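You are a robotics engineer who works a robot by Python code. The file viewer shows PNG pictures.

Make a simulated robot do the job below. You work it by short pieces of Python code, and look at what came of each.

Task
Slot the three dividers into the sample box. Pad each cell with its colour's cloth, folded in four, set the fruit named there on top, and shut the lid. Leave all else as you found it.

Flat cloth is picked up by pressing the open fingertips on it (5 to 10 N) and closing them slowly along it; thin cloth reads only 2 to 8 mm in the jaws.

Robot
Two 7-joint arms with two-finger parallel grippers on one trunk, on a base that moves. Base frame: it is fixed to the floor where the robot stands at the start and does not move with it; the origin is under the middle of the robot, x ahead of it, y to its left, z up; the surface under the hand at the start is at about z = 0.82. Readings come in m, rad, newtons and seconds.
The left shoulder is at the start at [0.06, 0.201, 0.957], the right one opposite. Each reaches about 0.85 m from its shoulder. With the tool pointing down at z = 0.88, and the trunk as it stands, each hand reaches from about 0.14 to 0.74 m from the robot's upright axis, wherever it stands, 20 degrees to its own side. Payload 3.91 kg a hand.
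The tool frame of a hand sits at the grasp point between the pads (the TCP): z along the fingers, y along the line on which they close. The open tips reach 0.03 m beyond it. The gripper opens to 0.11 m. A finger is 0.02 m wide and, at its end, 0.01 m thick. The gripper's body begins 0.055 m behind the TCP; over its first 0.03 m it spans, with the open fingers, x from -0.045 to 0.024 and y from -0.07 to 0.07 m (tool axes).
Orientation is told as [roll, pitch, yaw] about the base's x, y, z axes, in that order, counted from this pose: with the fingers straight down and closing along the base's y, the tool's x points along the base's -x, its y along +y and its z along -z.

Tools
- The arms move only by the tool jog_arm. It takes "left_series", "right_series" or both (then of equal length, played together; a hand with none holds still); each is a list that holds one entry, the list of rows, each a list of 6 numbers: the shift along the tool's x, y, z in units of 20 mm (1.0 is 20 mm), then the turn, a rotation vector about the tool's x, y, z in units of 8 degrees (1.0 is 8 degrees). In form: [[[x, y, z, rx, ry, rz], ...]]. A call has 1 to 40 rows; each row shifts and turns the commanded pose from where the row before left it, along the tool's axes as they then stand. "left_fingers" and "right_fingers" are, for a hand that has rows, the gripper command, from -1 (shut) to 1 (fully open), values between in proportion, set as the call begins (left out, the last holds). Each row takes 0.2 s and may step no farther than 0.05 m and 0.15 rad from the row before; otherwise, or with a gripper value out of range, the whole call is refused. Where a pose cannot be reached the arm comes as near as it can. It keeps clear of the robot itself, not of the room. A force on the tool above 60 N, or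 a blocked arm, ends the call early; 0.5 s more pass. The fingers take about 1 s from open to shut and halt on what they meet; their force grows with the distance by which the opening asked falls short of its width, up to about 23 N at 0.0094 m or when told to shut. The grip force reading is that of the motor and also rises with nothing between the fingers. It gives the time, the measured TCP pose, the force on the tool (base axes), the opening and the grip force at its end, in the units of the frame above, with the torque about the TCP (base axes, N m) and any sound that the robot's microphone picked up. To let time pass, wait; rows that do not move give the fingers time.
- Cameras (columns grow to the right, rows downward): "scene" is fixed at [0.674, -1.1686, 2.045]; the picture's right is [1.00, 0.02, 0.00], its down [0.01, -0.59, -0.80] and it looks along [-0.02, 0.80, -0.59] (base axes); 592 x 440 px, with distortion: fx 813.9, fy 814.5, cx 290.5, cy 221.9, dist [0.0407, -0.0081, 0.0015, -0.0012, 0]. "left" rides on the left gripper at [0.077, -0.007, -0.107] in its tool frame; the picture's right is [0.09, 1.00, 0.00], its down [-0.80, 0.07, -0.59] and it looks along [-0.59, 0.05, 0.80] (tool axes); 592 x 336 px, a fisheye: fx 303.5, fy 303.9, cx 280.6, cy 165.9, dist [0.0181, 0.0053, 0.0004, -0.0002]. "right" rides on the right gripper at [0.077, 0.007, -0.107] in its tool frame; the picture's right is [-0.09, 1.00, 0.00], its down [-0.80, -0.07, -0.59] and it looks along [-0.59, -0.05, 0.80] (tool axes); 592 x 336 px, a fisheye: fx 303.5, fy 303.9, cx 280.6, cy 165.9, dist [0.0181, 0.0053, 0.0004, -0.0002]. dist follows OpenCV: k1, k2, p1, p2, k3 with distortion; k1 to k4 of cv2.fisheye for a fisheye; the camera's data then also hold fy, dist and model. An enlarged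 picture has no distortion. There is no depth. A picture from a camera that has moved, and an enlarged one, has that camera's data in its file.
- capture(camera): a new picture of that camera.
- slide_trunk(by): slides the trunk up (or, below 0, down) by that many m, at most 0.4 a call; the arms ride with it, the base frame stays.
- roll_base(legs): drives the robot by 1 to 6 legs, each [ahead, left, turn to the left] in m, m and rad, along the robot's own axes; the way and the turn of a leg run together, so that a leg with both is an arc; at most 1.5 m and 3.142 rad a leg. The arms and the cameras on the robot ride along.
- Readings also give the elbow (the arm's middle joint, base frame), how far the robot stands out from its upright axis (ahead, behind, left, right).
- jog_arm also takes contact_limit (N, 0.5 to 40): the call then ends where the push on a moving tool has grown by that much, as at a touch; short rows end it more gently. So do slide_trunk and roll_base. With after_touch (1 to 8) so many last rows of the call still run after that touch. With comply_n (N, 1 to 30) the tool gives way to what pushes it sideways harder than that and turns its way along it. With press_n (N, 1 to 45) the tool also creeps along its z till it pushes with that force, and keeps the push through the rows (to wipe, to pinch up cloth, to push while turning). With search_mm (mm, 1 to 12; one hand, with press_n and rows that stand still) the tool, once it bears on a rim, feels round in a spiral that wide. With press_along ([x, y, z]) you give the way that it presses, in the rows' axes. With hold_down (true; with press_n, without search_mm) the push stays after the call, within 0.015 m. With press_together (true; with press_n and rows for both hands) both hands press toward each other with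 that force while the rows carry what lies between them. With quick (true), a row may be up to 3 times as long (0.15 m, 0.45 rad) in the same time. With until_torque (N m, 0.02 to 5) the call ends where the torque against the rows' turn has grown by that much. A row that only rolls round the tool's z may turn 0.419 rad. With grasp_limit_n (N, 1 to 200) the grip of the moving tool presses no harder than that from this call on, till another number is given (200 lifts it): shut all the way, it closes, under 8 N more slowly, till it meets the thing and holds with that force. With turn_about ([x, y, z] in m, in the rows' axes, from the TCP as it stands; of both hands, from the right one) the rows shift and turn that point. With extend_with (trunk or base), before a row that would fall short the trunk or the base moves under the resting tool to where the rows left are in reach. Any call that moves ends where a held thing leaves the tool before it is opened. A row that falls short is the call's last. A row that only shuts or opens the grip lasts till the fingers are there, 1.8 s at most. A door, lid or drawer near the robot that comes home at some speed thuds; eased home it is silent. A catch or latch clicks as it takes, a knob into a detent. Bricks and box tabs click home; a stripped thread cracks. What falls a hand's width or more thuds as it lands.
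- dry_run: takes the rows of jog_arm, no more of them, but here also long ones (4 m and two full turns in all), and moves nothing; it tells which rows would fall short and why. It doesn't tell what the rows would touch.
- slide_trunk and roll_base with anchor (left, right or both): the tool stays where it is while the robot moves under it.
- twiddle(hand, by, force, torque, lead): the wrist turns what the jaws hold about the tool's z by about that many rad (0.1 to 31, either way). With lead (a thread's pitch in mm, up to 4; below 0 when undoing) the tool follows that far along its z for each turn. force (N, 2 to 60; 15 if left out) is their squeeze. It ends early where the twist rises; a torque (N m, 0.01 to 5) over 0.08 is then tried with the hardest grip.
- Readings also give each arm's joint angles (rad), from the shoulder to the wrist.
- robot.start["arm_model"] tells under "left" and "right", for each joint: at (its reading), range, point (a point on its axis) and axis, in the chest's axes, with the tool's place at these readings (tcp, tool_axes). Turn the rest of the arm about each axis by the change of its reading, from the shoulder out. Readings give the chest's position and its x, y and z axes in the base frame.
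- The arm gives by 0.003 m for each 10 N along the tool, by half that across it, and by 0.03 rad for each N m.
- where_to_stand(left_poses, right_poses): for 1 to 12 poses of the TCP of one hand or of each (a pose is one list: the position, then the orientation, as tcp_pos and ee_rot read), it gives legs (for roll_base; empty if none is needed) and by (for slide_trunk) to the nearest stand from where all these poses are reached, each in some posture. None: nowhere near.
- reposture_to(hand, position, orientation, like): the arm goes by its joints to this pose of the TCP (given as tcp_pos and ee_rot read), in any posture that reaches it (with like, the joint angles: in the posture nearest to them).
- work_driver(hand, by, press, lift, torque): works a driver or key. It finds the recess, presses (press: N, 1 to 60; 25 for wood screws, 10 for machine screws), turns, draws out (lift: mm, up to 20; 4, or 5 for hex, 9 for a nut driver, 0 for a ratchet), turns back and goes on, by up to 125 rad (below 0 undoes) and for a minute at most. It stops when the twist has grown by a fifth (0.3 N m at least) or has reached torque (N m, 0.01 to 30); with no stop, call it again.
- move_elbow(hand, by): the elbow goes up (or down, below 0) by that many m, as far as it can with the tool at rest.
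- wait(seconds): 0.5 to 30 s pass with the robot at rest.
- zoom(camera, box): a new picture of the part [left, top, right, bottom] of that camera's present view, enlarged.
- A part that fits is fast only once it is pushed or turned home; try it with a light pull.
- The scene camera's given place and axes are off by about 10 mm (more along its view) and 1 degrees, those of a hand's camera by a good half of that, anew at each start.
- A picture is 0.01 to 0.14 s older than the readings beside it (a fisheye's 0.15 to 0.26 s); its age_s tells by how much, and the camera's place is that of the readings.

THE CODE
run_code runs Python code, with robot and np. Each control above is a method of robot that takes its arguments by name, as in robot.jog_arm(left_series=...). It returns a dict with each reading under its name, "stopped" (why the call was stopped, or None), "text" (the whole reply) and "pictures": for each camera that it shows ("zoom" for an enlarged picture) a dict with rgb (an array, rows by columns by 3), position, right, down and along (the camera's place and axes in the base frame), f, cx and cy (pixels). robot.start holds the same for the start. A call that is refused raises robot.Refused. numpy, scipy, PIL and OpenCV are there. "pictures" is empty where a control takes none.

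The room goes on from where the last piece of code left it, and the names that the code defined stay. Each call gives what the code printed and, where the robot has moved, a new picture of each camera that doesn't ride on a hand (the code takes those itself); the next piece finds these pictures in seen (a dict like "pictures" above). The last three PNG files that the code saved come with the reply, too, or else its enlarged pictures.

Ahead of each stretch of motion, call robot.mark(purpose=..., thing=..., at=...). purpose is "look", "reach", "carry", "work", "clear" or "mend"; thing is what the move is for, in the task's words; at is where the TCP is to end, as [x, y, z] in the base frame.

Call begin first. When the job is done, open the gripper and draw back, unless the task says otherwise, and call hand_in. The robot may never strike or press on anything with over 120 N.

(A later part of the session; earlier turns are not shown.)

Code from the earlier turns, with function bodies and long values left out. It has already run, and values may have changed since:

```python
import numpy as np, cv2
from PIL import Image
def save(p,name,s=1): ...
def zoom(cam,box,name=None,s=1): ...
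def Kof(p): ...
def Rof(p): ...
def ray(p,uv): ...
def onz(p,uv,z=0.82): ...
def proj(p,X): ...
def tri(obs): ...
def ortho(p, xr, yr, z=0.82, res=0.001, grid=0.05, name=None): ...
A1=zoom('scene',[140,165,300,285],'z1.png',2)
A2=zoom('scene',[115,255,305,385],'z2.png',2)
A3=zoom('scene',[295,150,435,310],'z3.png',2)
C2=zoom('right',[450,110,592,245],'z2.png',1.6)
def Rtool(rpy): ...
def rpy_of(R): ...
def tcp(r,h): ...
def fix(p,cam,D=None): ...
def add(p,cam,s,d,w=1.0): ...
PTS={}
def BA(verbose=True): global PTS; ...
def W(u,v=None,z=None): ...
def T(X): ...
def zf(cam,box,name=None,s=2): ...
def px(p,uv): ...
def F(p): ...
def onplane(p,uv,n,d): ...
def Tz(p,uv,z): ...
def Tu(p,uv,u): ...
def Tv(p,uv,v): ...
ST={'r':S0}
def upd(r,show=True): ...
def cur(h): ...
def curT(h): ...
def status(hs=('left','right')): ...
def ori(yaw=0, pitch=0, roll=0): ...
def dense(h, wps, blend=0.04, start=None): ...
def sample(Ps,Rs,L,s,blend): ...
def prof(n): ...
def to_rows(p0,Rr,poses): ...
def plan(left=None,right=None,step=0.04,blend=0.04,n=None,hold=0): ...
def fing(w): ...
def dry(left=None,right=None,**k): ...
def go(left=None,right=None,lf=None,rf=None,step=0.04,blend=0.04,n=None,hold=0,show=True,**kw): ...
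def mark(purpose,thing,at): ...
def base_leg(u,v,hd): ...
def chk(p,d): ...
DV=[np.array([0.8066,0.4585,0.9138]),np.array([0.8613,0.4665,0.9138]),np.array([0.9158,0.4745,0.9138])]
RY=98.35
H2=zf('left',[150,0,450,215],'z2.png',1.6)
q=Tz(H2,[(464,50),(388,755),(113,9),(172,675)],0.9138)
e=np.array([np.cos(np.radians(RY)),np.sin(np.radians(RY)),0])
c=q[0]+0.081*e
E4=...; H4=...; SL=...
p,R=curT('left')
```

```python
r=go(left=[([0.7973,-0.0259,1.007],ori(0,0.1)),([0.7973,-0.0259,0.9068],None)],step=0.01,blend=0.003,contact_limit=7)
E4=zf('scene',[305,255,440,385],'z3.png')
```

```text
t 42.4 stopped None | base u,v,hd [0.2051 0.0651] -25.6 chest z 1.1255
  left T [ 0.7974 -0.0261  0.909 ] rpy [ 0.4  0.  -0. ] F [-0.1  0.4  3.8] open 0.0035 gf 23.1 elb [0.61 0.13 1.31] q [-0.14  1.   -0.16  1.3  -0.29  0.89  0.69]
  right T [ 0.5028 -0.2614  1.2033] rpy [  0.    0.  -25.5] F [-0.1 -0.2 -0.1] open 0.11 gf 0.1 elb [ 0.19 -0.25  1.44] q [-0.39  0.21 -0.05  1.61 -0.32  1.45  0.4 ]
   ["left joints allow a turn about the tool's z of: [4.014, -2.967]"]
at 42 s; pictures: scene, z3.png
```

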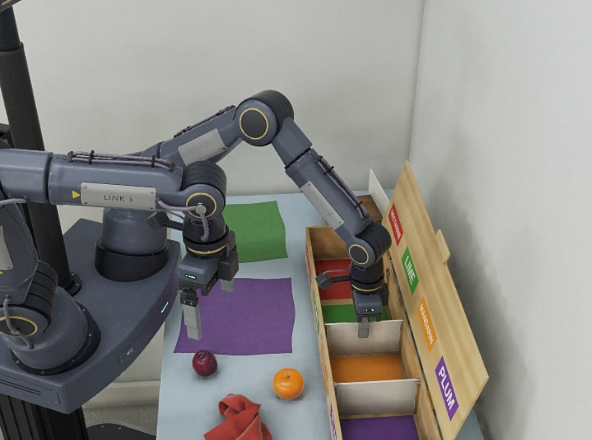

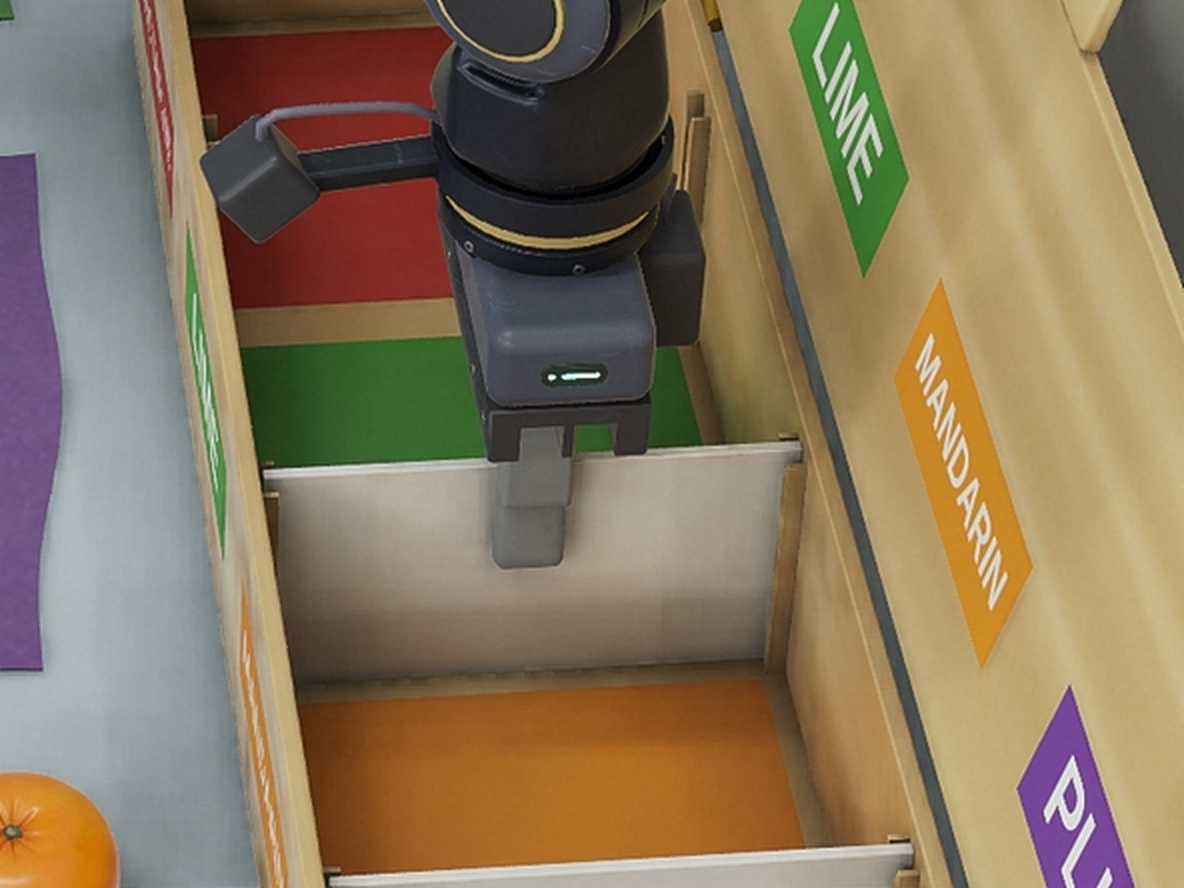

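```python
p,R=curT('left')
mark('clear','divider',p+[0,0,0.08])
go(left=[(p,None)],n=2,lf=0.036,show=False)
DV[2]=np.array([0.9155,0.4740,0.9138])
mark('reach','divider',DV[2]+[0,0,-0.002])
go(left=[([p[0],p[1],1.0],ori(0)),([0.79,0.25,1.01],ori(45)),([0.86,0.45,1.005],ori(RY-5)),(DV[2]+[0,0,0.085],ori(RY)),(DV[2]+[0,0,0.045],ori(RY))],blend=0.04,step=0.044)
H2=zf('left',[150,0,450,215],'z2.png',1.6)
```

```text
t 49.0 stopped None | base u,v,hd [0.2051 0.0651] -25.6 chest z 1.1254
  left T [0.915  0.4744 0.9542] rpy [ 0.   0.5 98.3] F [ 0.1 -0.2 -0.1] open 0.0365 gf 0.0 elb [0.64 0.34 1.23] q [ 0.68  1.01 -0.51  0.58  0.22  1.34  1.23]
  right T [ 0.5037 -0.2603  1.2033] rpy [ -0.1   0.1 -25.5] F [ 0.1 -0.   0.2] open 0.11 gf 0.0 elb [ 0.19 -0.25  1.44] q [-0.39  0.21 -0.05  1.61 -0.32  1.45  0.4 ]
   ["left joints allow a turn about the tool's z of: [4.363, -1.92]"]
at 49 s; pictures: scene, z2.png
```

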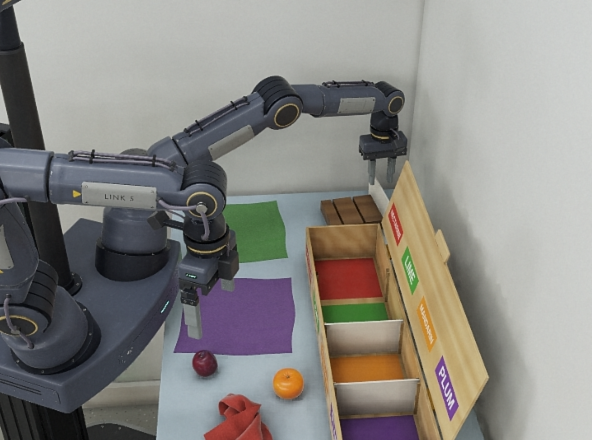

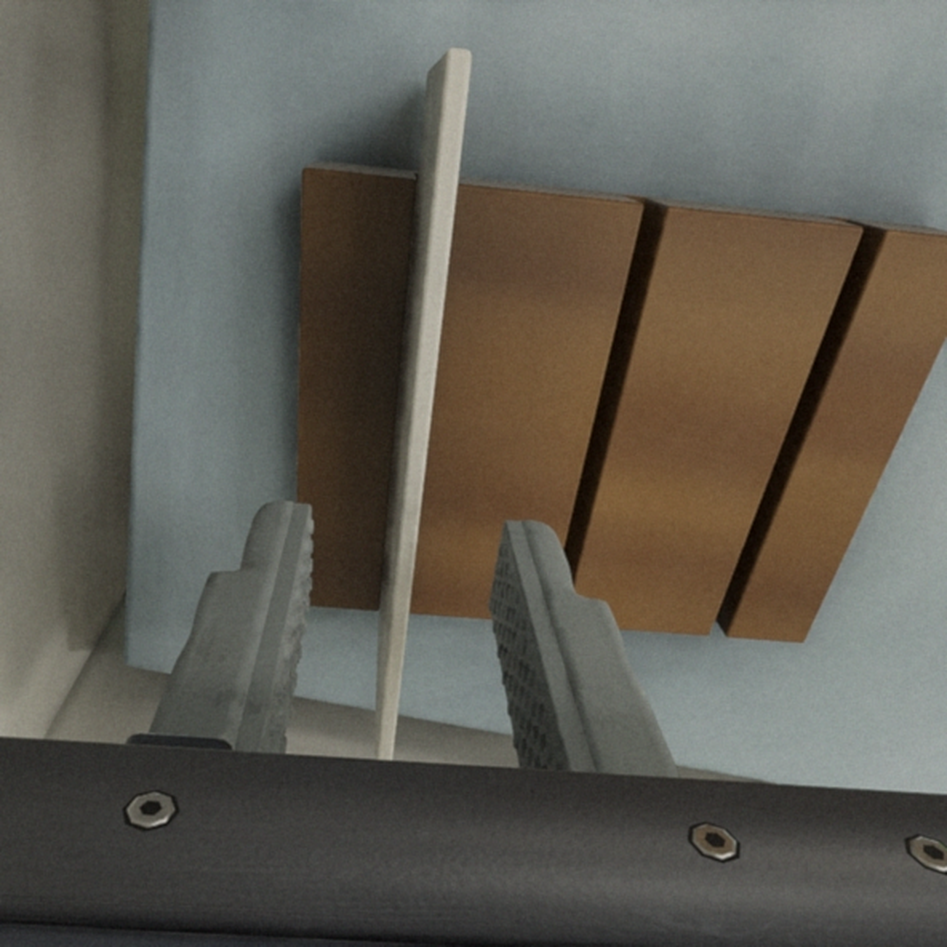

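```python
q=Tz(H2,[(460,48),(387,755)],0.9138); c=q[0]+0.081*e; print(c, Tz(H2,[(150,10),(128,665)],0.819))
if np.linalg.norm(c-DV[2])<0.003:
    go(left=[(c+[0,0,-0.002],ori(RY))],step=0.02,show=False)
    go(left=[(curT('left')[0],None)],n=1,lf=0.0)
    pg,Rg=curT('left')
    if 0.002<ST['r']['left_opening']<0.006:
        SL[0]=0.1380; UC=0.7982
        mark('carry','divider',[UC,SL[0],0.911])
        go(left=[([pg[0],pg[1],0.975],ori(RY)),([0.82,0.44,1.035],ori(RY-12)),([0.775,0.29,1.04],ori(25)),([UC-0.003,SL[0],1.04],ori(0)),([UC,SL[0],1.015],ori(0))],blend=0.03,step=0.042)
        H4=zf('left',[150,0,450,215],'z2.png',1.6)
        E4=zf('scene',[300,205,435,335],'z3.png')
```

```text
[0.9147 0.4733 0.9138] [[0.997  0.3979 0.819 ]
 [0.9953 0.5979 0.819 ]]
t 51.4 stopped None | base u,v,hd [0.2051 0.0651] -25.6 chest z 1.1254
  left T [0.9151 0.4724 0.9119] rpy [-0.2 -0.4 98.3] F [-0.  -0.1  0. ] open 0.0035 gf 22.8 elb [0.65 0.33 1.22] q [ 0.68  1.06 -0.5   0.61  0.22  1.24  1.24]
  right T [ 0.5037 -0.2603  1.2033] rpy [ -0.1   0.1 -25.5] F [0.1 0.1 0.1] open 0.11 gf 0.0 elb [ 0.19 -0.25  1.44] q [-0.39  0.21 -0.05  1.61 -0.32  1.45  0.4 ]
   ["left joints allow a turn about the tool's z of: [4.363, -1.92]"]
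t 56.1 stopped None | base u,v,hd [0.2051 0.0651] -25.6 chest z 1.1254
  left T [0.7987 0.1384 1.0169] rpy [-0.3  0.  -0. ] F [-0.  -0.2 -0.3] open 0.0035 gf 22.9 elb [0.55 0.24 1.39] q [ 0.03  0.57 -0.21  1.52 -0.27  1.    0.38]
  right T [ 0.5033 -0.2612  1.2031] rpy [  0.    0.1 -25.5] F [-0.1  0.  -0.1] open 0.11 gf 0.1 elb [ 0.19 -0.25  1.44] q [-0.39  0.21 -0.05  1.61 -0.32  1.45  0.4 ]
   ["left joints allow a turn about the tool's z of: [3.84, -3.491]"]
at 56 s; pictures: scene, z2.png, z3.png
```

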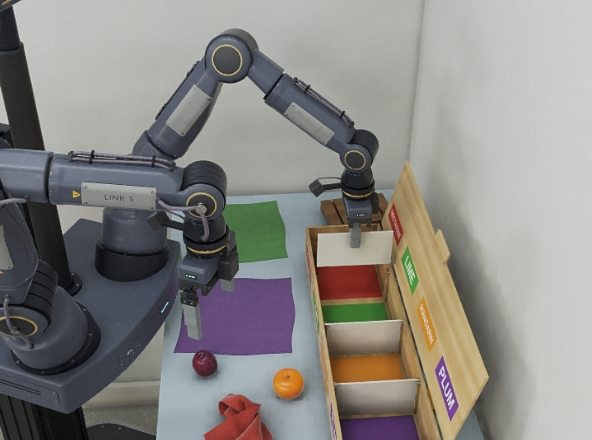

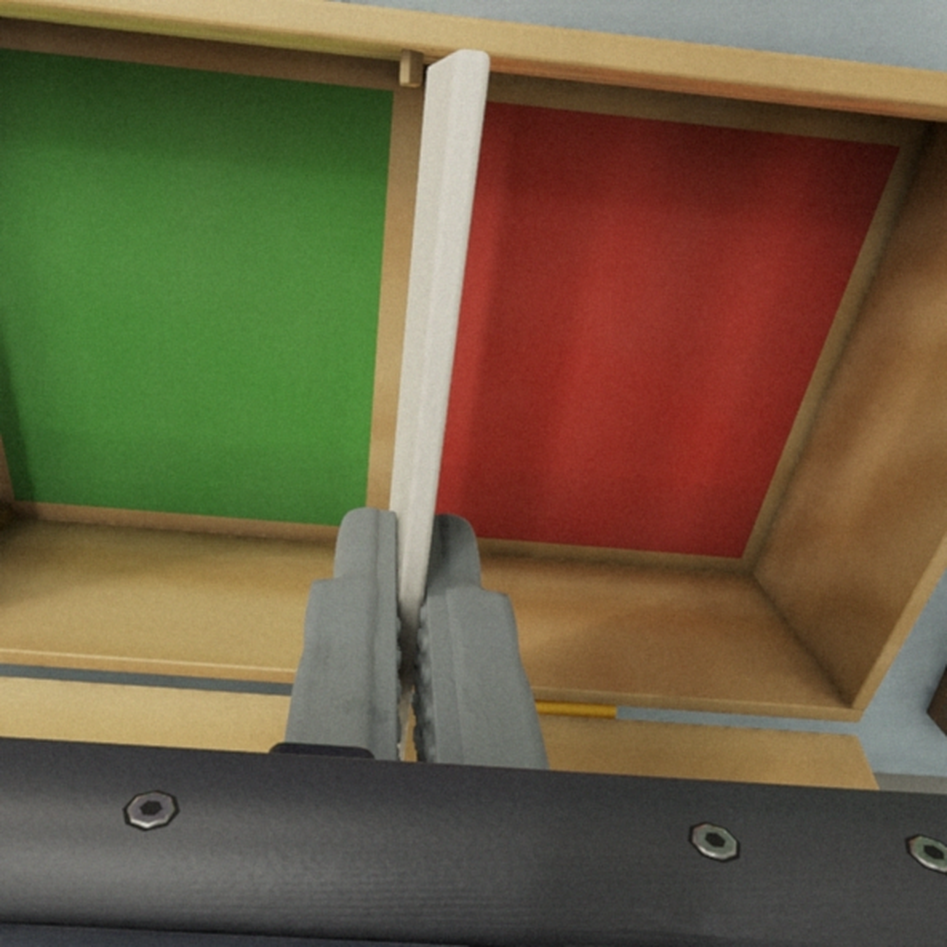

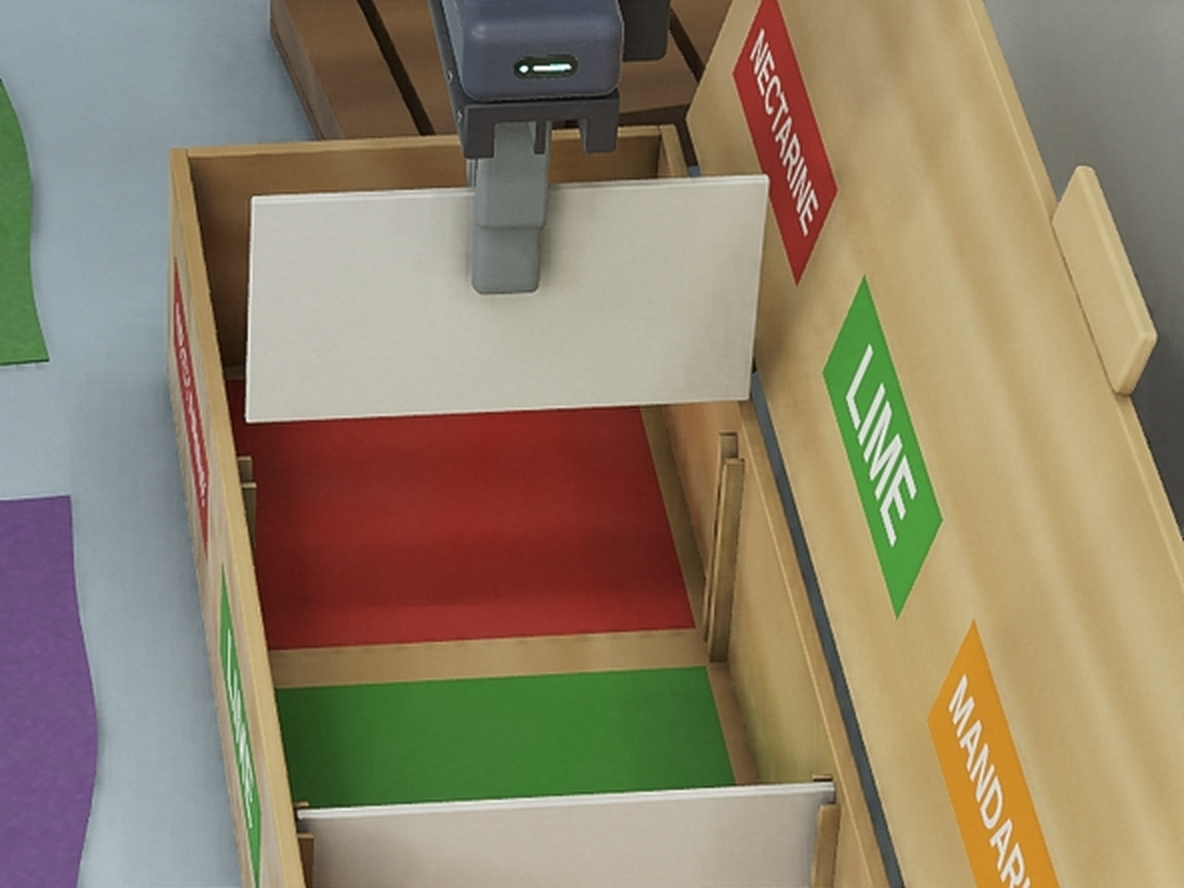

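```python
p,R=curT('left')
print('div',Tv(E4,[(246,422),(750,400),(251,201),(769,181)],p[1]-0.002))
print('rails',Tz(E4,[(251,457),(256,483),(719,434),(725,460)],0.9108))
print('patch hand',Tz(H4,[(394,91),(365,526),(899,147),(742,557)],0.8245))
print('rail hand',Tz(H4,[(400,84),(411,85),(403,50)],0.9108))
print('div hand',Tz(H4,[(474,50)],p[2]+0.002))
```

```text
div [[0.7191 0.1364 0.9316]
 [0.8829 0.1364 0.9305]
 [0.7192 0.1364 1.0203]
 [0.8827 0.1364 1.0187]]
rails [[0.7218 0.1438 0.9108]
 [0.7221 0.1306 0.9108]
 [0.8754 0.1438 0.9108]
 [0.8751 0.1304 0.9108]]
patch hand [[0.7225 0.1285 0.8245]
 [0.8718 0.1288 0.8245]
 [0.7224 0.2926 0.8245]
 [0.8719 0.2933 0.8245]]
rail hand [[0.7212 0.1304 0.9108]
 [0.7212 0.1329 0.9108]
 [0.7152 0.1305 0.9108]]
div hand [0.7183 0.1385 1.0189]
at 56 s; pictures: none, as the robot has not moved
```

```python
r=go(left=[([0.7965,0.1382,1.008],ori(0,0.2)),([0.7965,0.1382,0.9073],None)],step=0.01,blend=0.003,contact_limit=7)
E4=zf('scene',[300,205,435,335],'z3.png')
```

```text
t 61.4 stopped stopped in row 13 (left hand): the force on the tool changed by as much as was asked; the commanded pose now lies on the row's line, as far along as the tool got | base u,v,hd [0.2051 0.0651] -25.6 chest z 1.1253
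  left T [0.797  0.138  0.9101] rpy [ 0.3 -0.2  0.1] F [-0.1 -0.5 -0.1] open 0.0035 gf 22.6 elb [0.6  0.22 1.35] q [ 0.09  0.77 -0.22  1.57 -0.28  0.74  0.4 ]
  right T [ 0.5034 -0.2612  1.2031] rpy [  0.    0.1 -25.6] F [-0.  -0.2  0.1] open 0.11 gf 0.1 elb [ 0.19 -0.25  1.44] q [-0.39  0.21 -0.05  1.6  -0.32  1.45  0.4 ]
   ["left joints allow a turn about the tool's z of: [3.84, -3.491]", "stopped in row 13 (left hand): the force on the tool changed by as much as was asked; the commanded pose now lies on the row's line, as far along as the tool got"]
at 61 s; pictures: scene, z3.png
```

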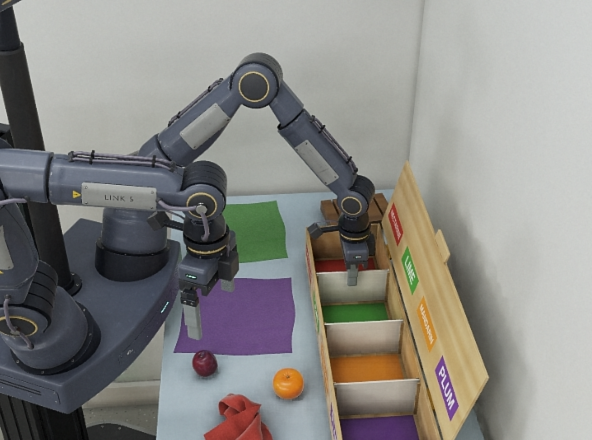

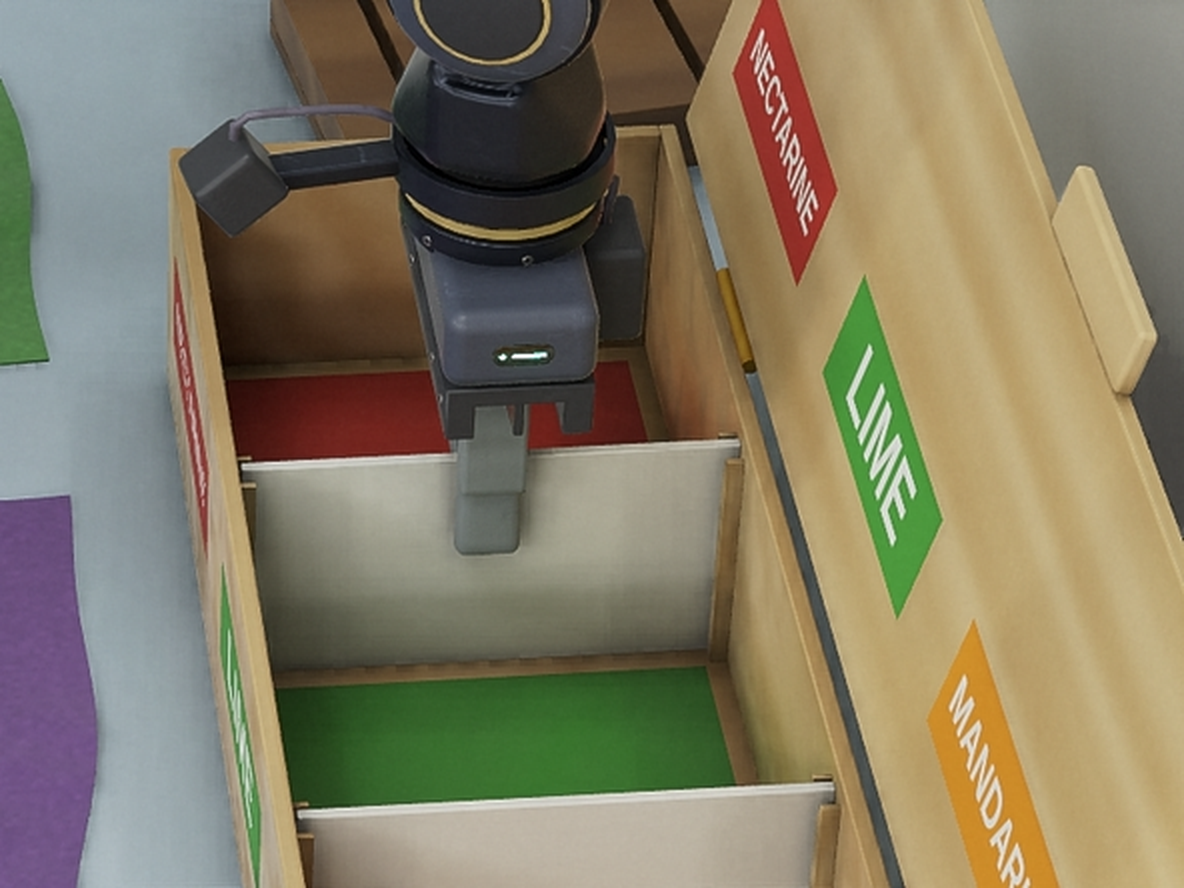

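```python
p,R=curT('left')
mark('clear','divider',[0.64,0.05,1.10])
go(left=[(p,None)],n=2,lf=0.04,show=False)
go(left=[([p[0],p[1],1.01],ori(0)),([0.64,0.05,1.10],ori(30))],blend=0.05,step=0.044)
mark('reach','purple cloth',[0.445,0.235,0.85])
upd(robot.roll_base(legs=[base_leg(0.12,0.11,0)]))
b=T(np.r_[ST['r']['robot x, y, heading'][:2],0])
if b[0]<0.15: upd(robot.slide_trunk(by=-0.09))
# room corner
q=F(A3); C2['cam']='right';C2['s']=1.6
def vline(p,uv):
    q=F(p); d=ray(q,px(p,uv)).mean(0); return T(q['position'])[:2],T(d)[:2]
(o1_,d1_),(o2_,d2_)=vline(A3,[(840,5),(837,50)]),vline(C2,[(715,633),(940,792)])
t=np.linalg.solve(np.c_[d1_,-d2_],o2_-o1_); print('room corner',o1_+t[0]*d1_)
H1=zf('left',[100,0,500,215],'z1.png',1.6); H2=zf('right',[100,0,500,215],'z2.png',1.6)
```

```text
t 65.0 stopped None | base u,v,hd [0.2051 0.0651] -25.6 chest z 1.1254
  left T [0.6386 0.0511 1.0994] rpy [-0.4 -0.1 29.9] F [-0.1 -0.2  0.3] open 0.0405 gf 0.1 elb [0.45 0.26 1.45] q [-0.48  0.27 -0.27  1.88 -0.3   1.09  1.34]
  right T [ 0.5032 -0.2615  1.2031] rpy [  0.    0.1 -25.5] F [-0.1 -0.1  0.1] open 0.11 gf 0.1 elb [ 0.19 -0.25  1.44] q [-0.39  0.21 -0.05  1.6  -0.32  1.45  0.4 ]
   ["left joints allow a turn about the tool's z of: [4.538, -1.745]"]
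t 66.8 stopped None | base u,v,hd [0.1188 0.113 ] 0.1 chest z 1.1254
  left T [0.5213 0.285  1.0992] rpy [-0.2  0.1 55.2] F [ 0.2 -0.1  0. ] open 0.0405 gf 0.1 elb [0.26 0.39 1.45] q [-0.48  0.27 -0.27  1.87 -0.3   1.1   1.33]
  right T [ 0.5316 -0.0558  1.2027] rpy [ 0.   0.1 -0.2] F [0.1 0.1 0. ] open 0.11 gf 0.0 elb [ 0.24 -0.18  1.44] q [-0.39  0.22 -0.05  1.6  -0.32  1.45  0.4 ]
t 68.5 stopped None | base u,v,hd [0.1189 0.113 ] -0.0 chest z 1.0358
  left T [0.5206 0.285  1.0104] rpy [-0.3  0.  55.1] F [ 0.5 -0.3 -0.2] open 0.0405 gf 0.1 elb [0.26 0.39 1.36] q [-0.48  0.27 -0.27  1.87 -0.3   1.1   1.34]
  right T [ 0.5309 -0.0557  1.114 ] rpy [ 0.   0.  -0.3] F [-0.2  0.1  0. ] open 0.11 gf 0.0 elb [ 0.24 -0.18  1.36] q [-0.39  0.21 -0.05  1.6  -0.32  1.46  0.4 ]
room corner [1.0236 0.6323]
at 68 s; pictures: scene, z1.png, z2.png
```

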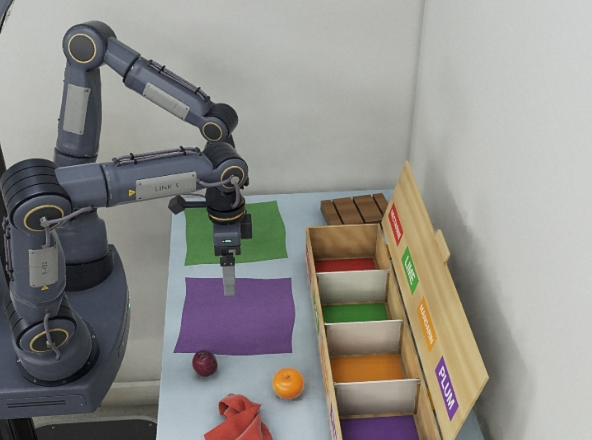

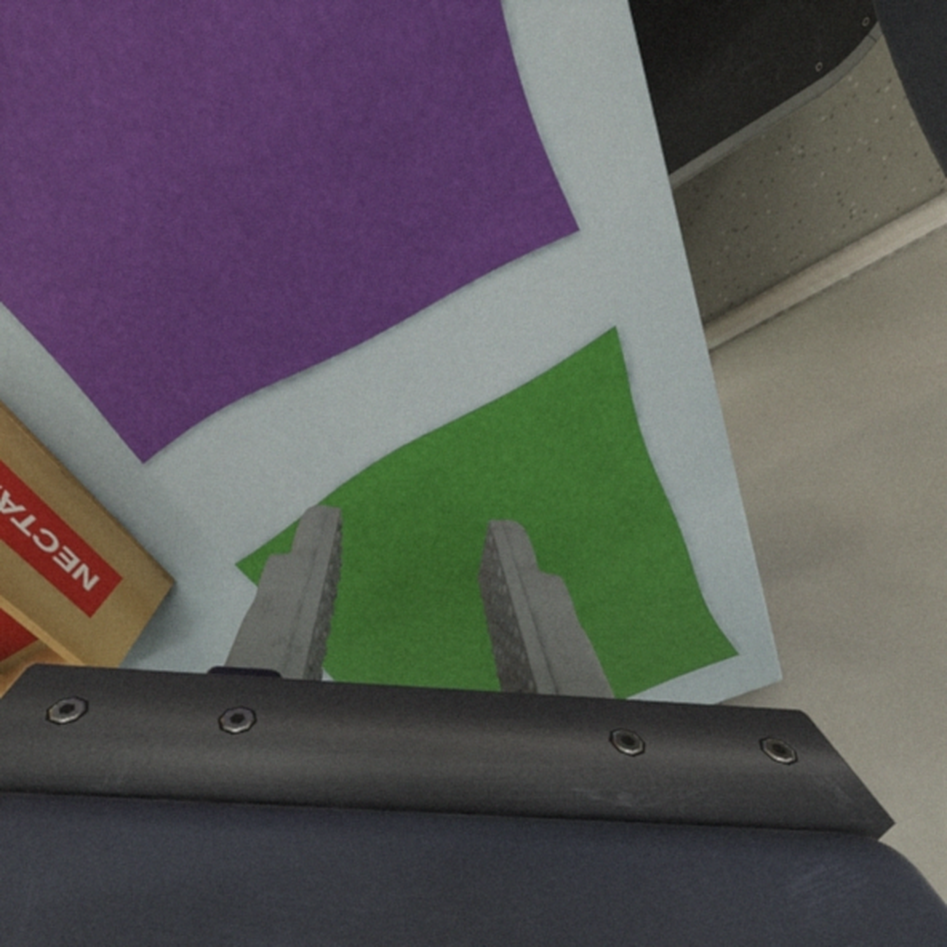

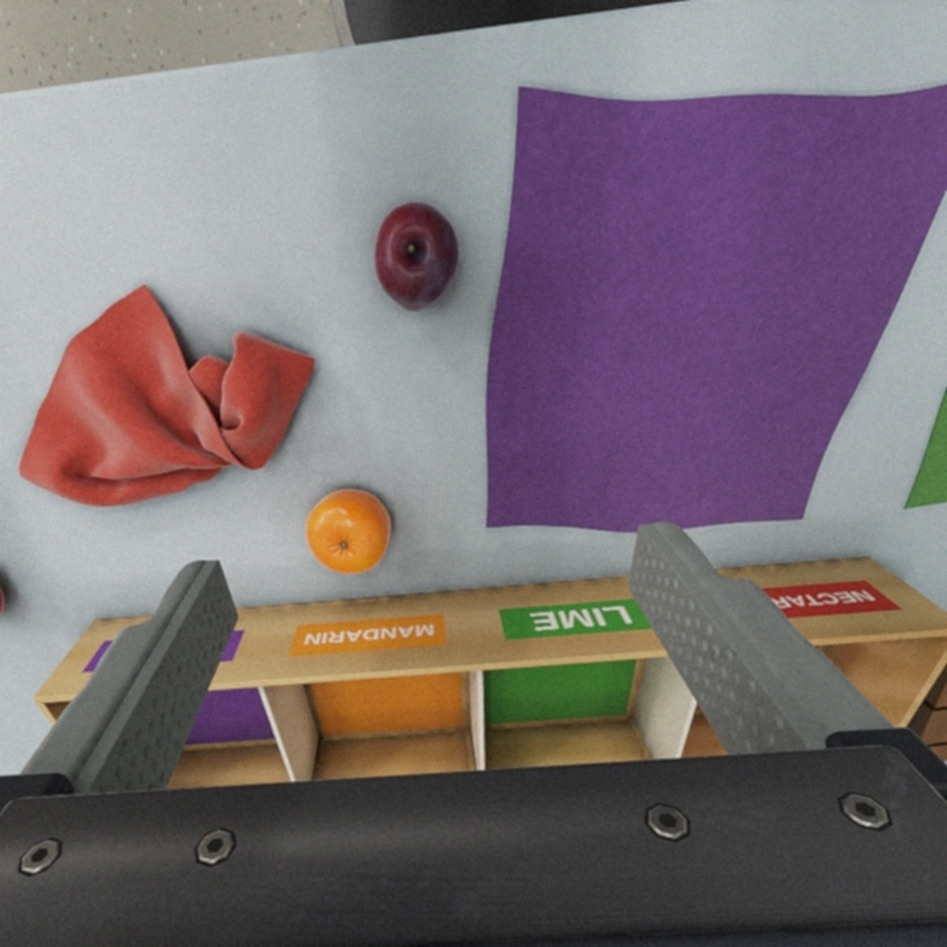

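```python
o1=dict(P_nl=(579,230),P_fl=(144,463),G_nr=(616,326),G_fr=(235,564),G_nl=(738,654),B_bFL=(176,582),N_bl=(123,578),N_tl=(91,617))
o2=dict(P_nr=(519,87),P_fr=(487,527),P_fl=(803,518),G_fr=(904,508),plum=(411,248),mand=(344,545),R1=(144,285),B_bFR=(94,620),B_tFR=(35,698),B_bFL=(868,557),N_bl=(864,581),N_tl=(901,609),M_bl=(442,614),PL_tr=(83,672))
chk(H1,o1);chk(H2,o2)
add(H1,'left',1.6,o1,0.6);add(H2,'right',1.6,o2,0.6); BA()
for n in ('B_tFL','B_tBL','B_tFR','B_bFR','P_nl','P_nr','P_fl','P_fr','G_nl','G_nr','G_fl','G_fr','plum','mand','R1'): print(n,T(PTS[n]))
ZT=0.819
def top(p,ur,vr,z=None,res=0.0005,grid=0.02,name=None,pts=()):
    z=ZT+0.002 if z is None else z
    us=np.arange(ur[1],ur[0],-res); vs=np.arange(vr[1],vr[0],-res); V,U=np.meshgrid(vs,us)
    uv=proj(F(p),W(np.c_[U.ravel(),V.ravel(),np.full(U.size,z)])).astype(np.float32)
    im=cv2.remap(np.ascontiguousarray(p['rgb']),uv[:,0].reshape(U.shape),uv[:,1].reshape(U.shape),cv2.INTER_CUBIC)
    raw=im.copy()
    if grid:
        ov=im.copy(); gu=np.arange(np.ceil(ur[0]/grid)*grid,ur[1],grid); gv=np.arange(np.ceil(vr[0]/grid)*grid,vr[1],grid)
        for x in gu: r=int(round((ur[1]-x)/res)); cv2.line(ov,(0,r),(im.shape[1],r),(255,255,255),1)
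        for y in gv: c=int(round((vr[1]-y)/res)); cv2.line(ov,(c,0),(c,im.shape[0]),(255,255,255),1)
        im=cv2.addWeighted(im,0.8,ov,0.2,0)
        for x in gu: r=int(round((ur[1]-x)/res)); cv2.putText(im,f'{x:.2f}',(2,r-2),0,0.36,(255,255,0),1,cv2.LINE_AA)
        for y in gv: c=int(round((vr[1]-y)/res)); cv2.putText(im,f'{y:.2f}',(c+2,12),0,0.36,(255,255,0),1,cv2.LINE_AA)
    for q in pts: cv2.circle(im,(int((vr[1]-q[1])/res),int((ur[1]-q[0])/res)),4,(0,255,255),1)
    if name: Image.fromarray(im).save(name)
    return im
top(A2|{'cam':'scene'},(0.37,0.71),(-0.08,0.30),res=0.0004,name='o1.png')
top(A1|{'cam':'scene'},(0.37,0.71),(0.24,0.62),res=0.0004,name='o2.png')
Y=86
dry(left=[([0.45,0.236,0.90],ori(Y)),([0.45,0.236,0.85],None),([0.54,0.23,0.96],None),([0.63,0.223,0.865],None)],right=[([0.437,0.028,0.90],ori(Y)),([0.437,0.028,0.85],None),([0.527,0.022,0.96],None),([0.617,0.015,0.865],None)],blend=0.003)
```

```text
P_nl [ 2.2 -0.6]; P_fl [ 1.  -0.5]; G_nr [ 0.7 -1.9]; G_fr [ 1. -1.]; G_nl [ 2.7 -0.6]; B_bFL [-1.7 -4.5]; N_bl [1.  0.1]; N_tl [ 0.9 -2.4]; 
P_nr [0.4 0.5]; P_fr [-0.4  0.4]; P_fl [0.3 1.3]; G_fr [1.2 1. ]; plum [1.7 1.7]; mand [-0.   0.6]; R1 [2.5 0.4]; B_bFR [ 1.1 -0.1]; B_tFR [ 0.1 -0.3]; B_bFL [0.4 0.2]; N_bl [2.7 0.6]; N_tl [-0.1  0.2]; M_bl [1.9 0.6]; PL_tr [0.5 0.3]; 
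cost 33.026510348939624 353
scene [  5.9  -2.3 -23.6] [ 0.55 -0.2  -0.  ]
left [-2.1  4.9 -4. ] [0.26 0.28 0.19]
right [-5.  -3.3  6.4] [0.29 0.15 0.14]
[('scene', 'lid_bL', [-0.0, -1.6]), ('left', 'B_bFL', [2.6, -0.1]), ('scene', 'd2f', [-2.6, -1.3])]
B_tFL [0.7104 0.3041 0.9182]
B_tBL [0.8865 0.3049 0.9181]
B_tFR [ 0.7116 -0.3586  0.918 ]
B_bFR [ 0.7114 -0.3593  0.8195]
P_nl [0.4183 0.2587 0.8196]
P_nr [0.4016 0.0091 0.8195]
P_fl [0.6697 0.2385 0.8195]
P_fr [ 0.6532 -0.0105  0.8195]
G_nl [0.4021 0.5534 0.8194]
G_nr [0.4159 0.3039 0.8194]
G_fl [0.6537 0.565  0.8196]
G_fr [0.6681 0.3149 0.8195]
plum [ 0.4645 -0.0529  0.8656]
mand [ 0.6363 -0.1183  0.8623]
R1 [ 0.4688 -0.2164  0.8228]
22 rows: every row is in reach
at 68 s; pictures: scene, o1.png, o2.png
```

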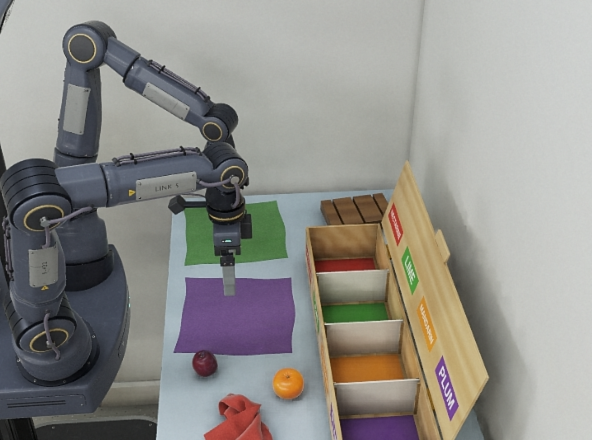

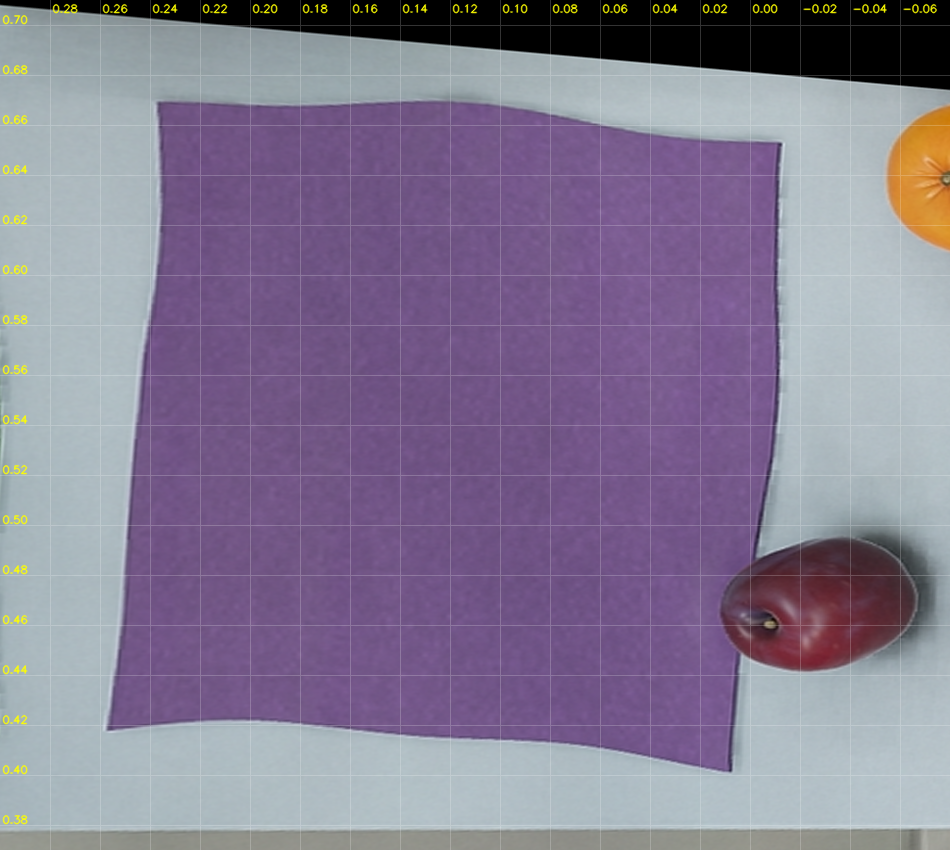

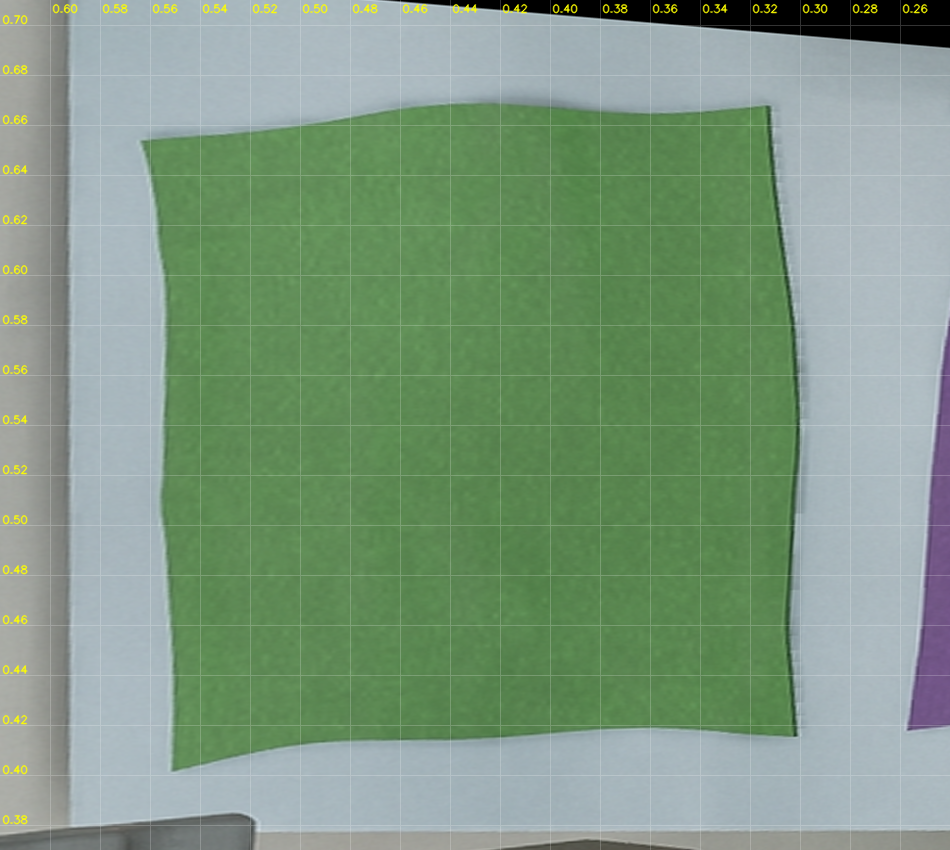

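```python
Z6r=[0.]*6
def still(hs,n=1,f=None,show=True,**kw):
    a={h+'_series':[[Z6r]*n] for h in hs}
    if f is not None: a.update({h+'_fingers':fing(f) for h in hs})
    return upd(robot.jog_arm(**a,**kw),show)
Y=85.6
gl=np.array([0.4495,0.226,0.854]); gr=np.array([0.4355,0.036,0.854])
mark('reach','purple cloth',gl)
go(left=[(gl+[0.005,0.005,0.06],ori(Y-3)),(gl,ori(Y))],right=[(gr+[0.005,-0.005,0.07],ori(Y-8)),(gr,ori(Y))],lf=0.04,rf=0.04,blend=0.03)
still(['left','right'],4,press_n=7)
H1=zf('left',[150,0,450,215],'z1.png',1.6); H2=zf('right',[150,0,450,215],'z2.png',1.6)
```

```text
t 72.4 stopped None | base u,v,hd [0.1189 0.113 ] -0.0 chest z 1.0358
  left T [0.449  0.2254 0.8528] rpy [-0.1 -0.2 85.7] F [0.1 0.1 0.2] open 0.0405 gf 0.1 elb [0.33 0.3  1.34] q [-0.64  0.6  -0.36  2.24 -0.31  0.46  2.11]
  right T [0.4329 0.0355 0.8535] rpy [ 0.   0.3 85.7] F [-0.3  0.1  0.2] open 0.0395 gf 0.0 elb [ 0.36 -0.11  1.32] q [-0.4   0.61  0.07  2.24 -0.7   0.57 -0.39]
   ["left joints allow a turn about the tool's z of: [5.934, -2.269]", "right joints allow a turn about the tool's z of: [5.061, -2.967]"]
t 73.3 stopped None | base u,v,hd [0.1189 0.113 ] -0.0 chest z 1.0362
  left T [0.4489 0.2253 0.8509] rpy [-0.  -0.2 85.7] F [ 0.5  0.6 10.1] open 0.0405 gf 0.1 elb [0.33 0.3  1.34] q [-0.63  0.61 -0.36  2.24 -0.3   0.46  2.1 ]
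  right T [0.433  0.0359 0.8514] rpy [-0.   0.2 85.7] F [ 0.6 -1.3  8.3] open 0.0395 gf 0.1 elb [ 0.36 -0.11  1.32] q [-0.4   0.62  0.07  2.24 -0.71  0.56 -0.39]
   ["left joints allow a turn about the tool's z of: [5.934, -2.269]", "right joints allow a turn about the tool's z of: [5.061, -2.967]"]
at 73 s; pictures: scene, z1.png, z2.png
```

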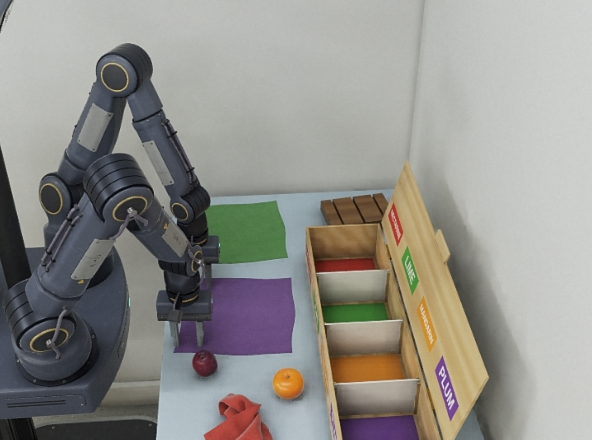

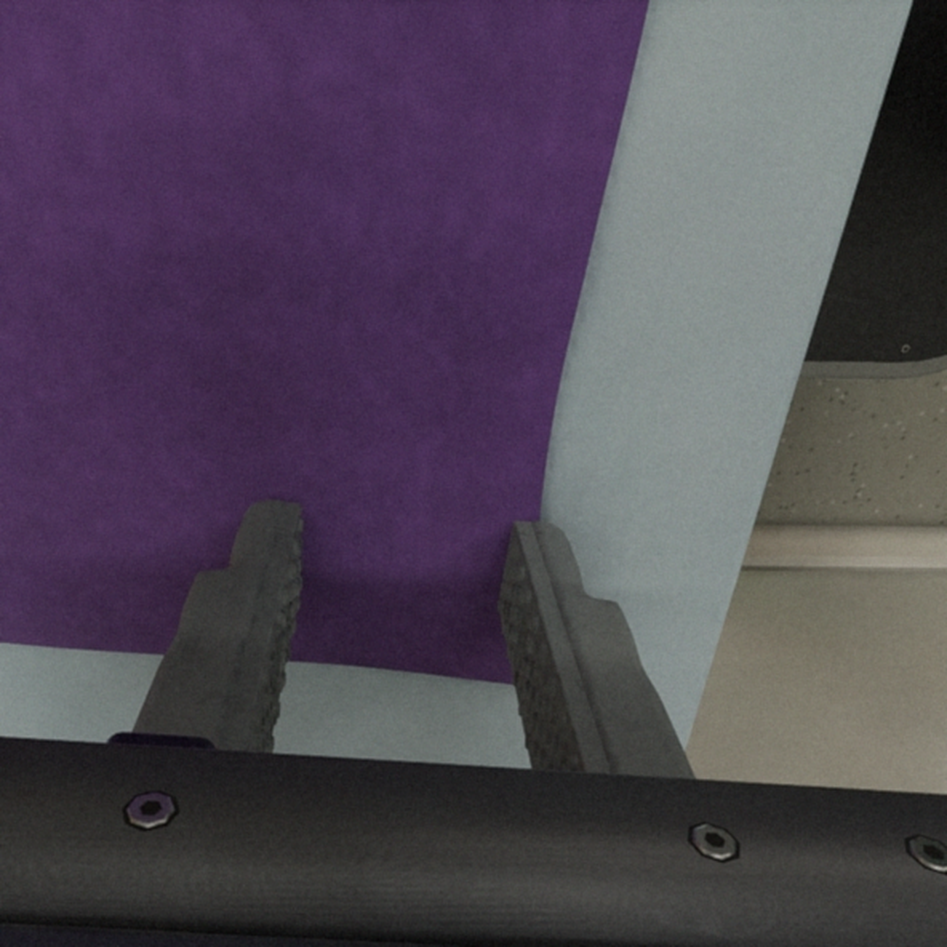

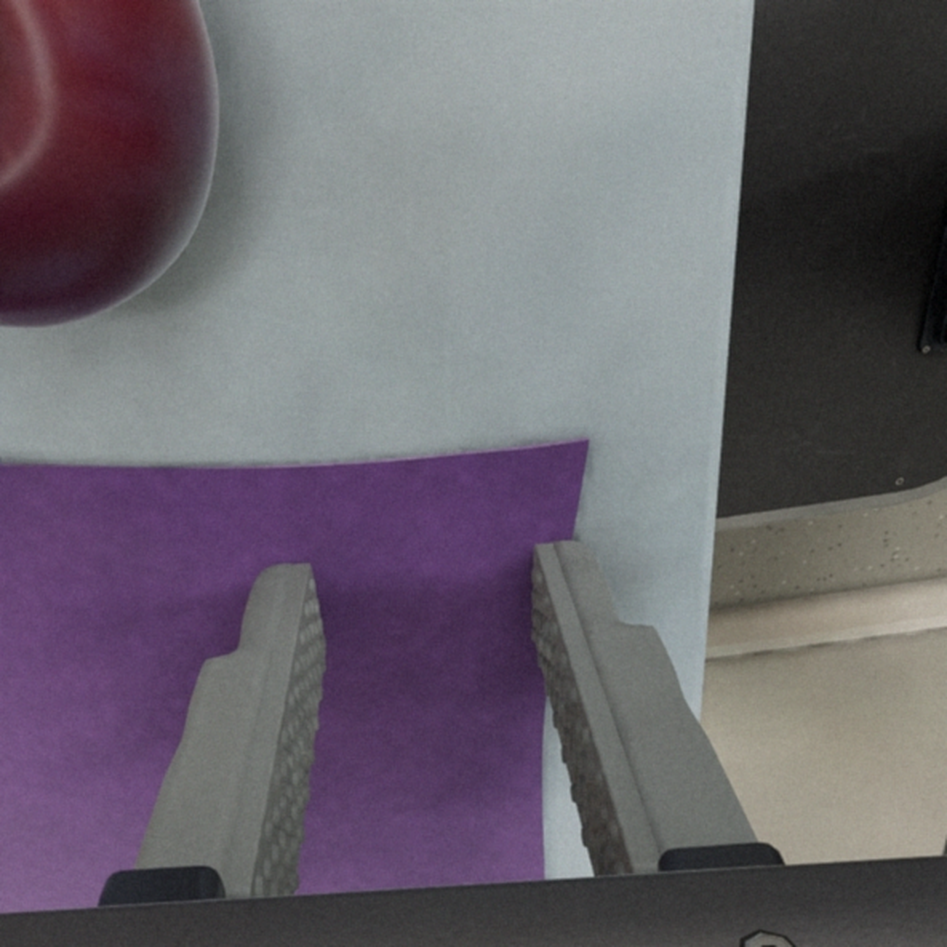

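```python
mark('work','purple cloth',curT('left')[0])
for f in (0.028,0.016,0.0):
    r=still(['left','right'],1,f=f,press_n=7,show=False); print(r['time_s'],r['left_opening'],r['right_opening'],r['left_force'],r['right_force'])
status()
H1=zf('left',[150,0,450,215],'z1.png',1.6); H2=zf('right',[150,0,450,215],'z2.png',1.6)
E1=zf('scene',[150,250,310,380],'z3.png')
```

```text
74.5 0.0275 0.027 [-0.2, -0.1, 4.5] [-0.7, 1.0, 6.4]
75.6 0.015 0.0145 [-0.3, 0.3, 8.3] [0.4, 0.4, 6.2]
80.8 0.0085 0.007 [0.2, 0.2, 7.4] [-0.6, 0.8, 7.3]
t 80.8 stopped None | base u,v,hd [0.1189 0.113 ] -0.0 chest z 1.0359
  left T [0.4488 0.2256 0.851 ] rpy [ 0.2  0.2 85.8] F [0.2 0.2 7.4] open 0.0085 gf 6.6 elb [0.33 0.3  1.34] q [-0.62  0.6  -0.35  2.24 -0.3   0.46  2.09]
  right T [0.4336 0.0361 0.8516] rpy [ 0.1 -0.2 85.8] F [-0.5  0.9  7.3] open 0.007 gf 4.9 elb [ 0.36 -0.11  1.32] q [-0.39  0.61  0.07  2.24 -0.7   0.56 -0.4 ]
   ["left joints allow a turn about the tool's z of: [5.934, -2.269]", "right joints allow a turn about the tool's z of: [5.061, -2.967]"]
at 81 s; pictures: scene, z1.png, z2.png, z3.png
```

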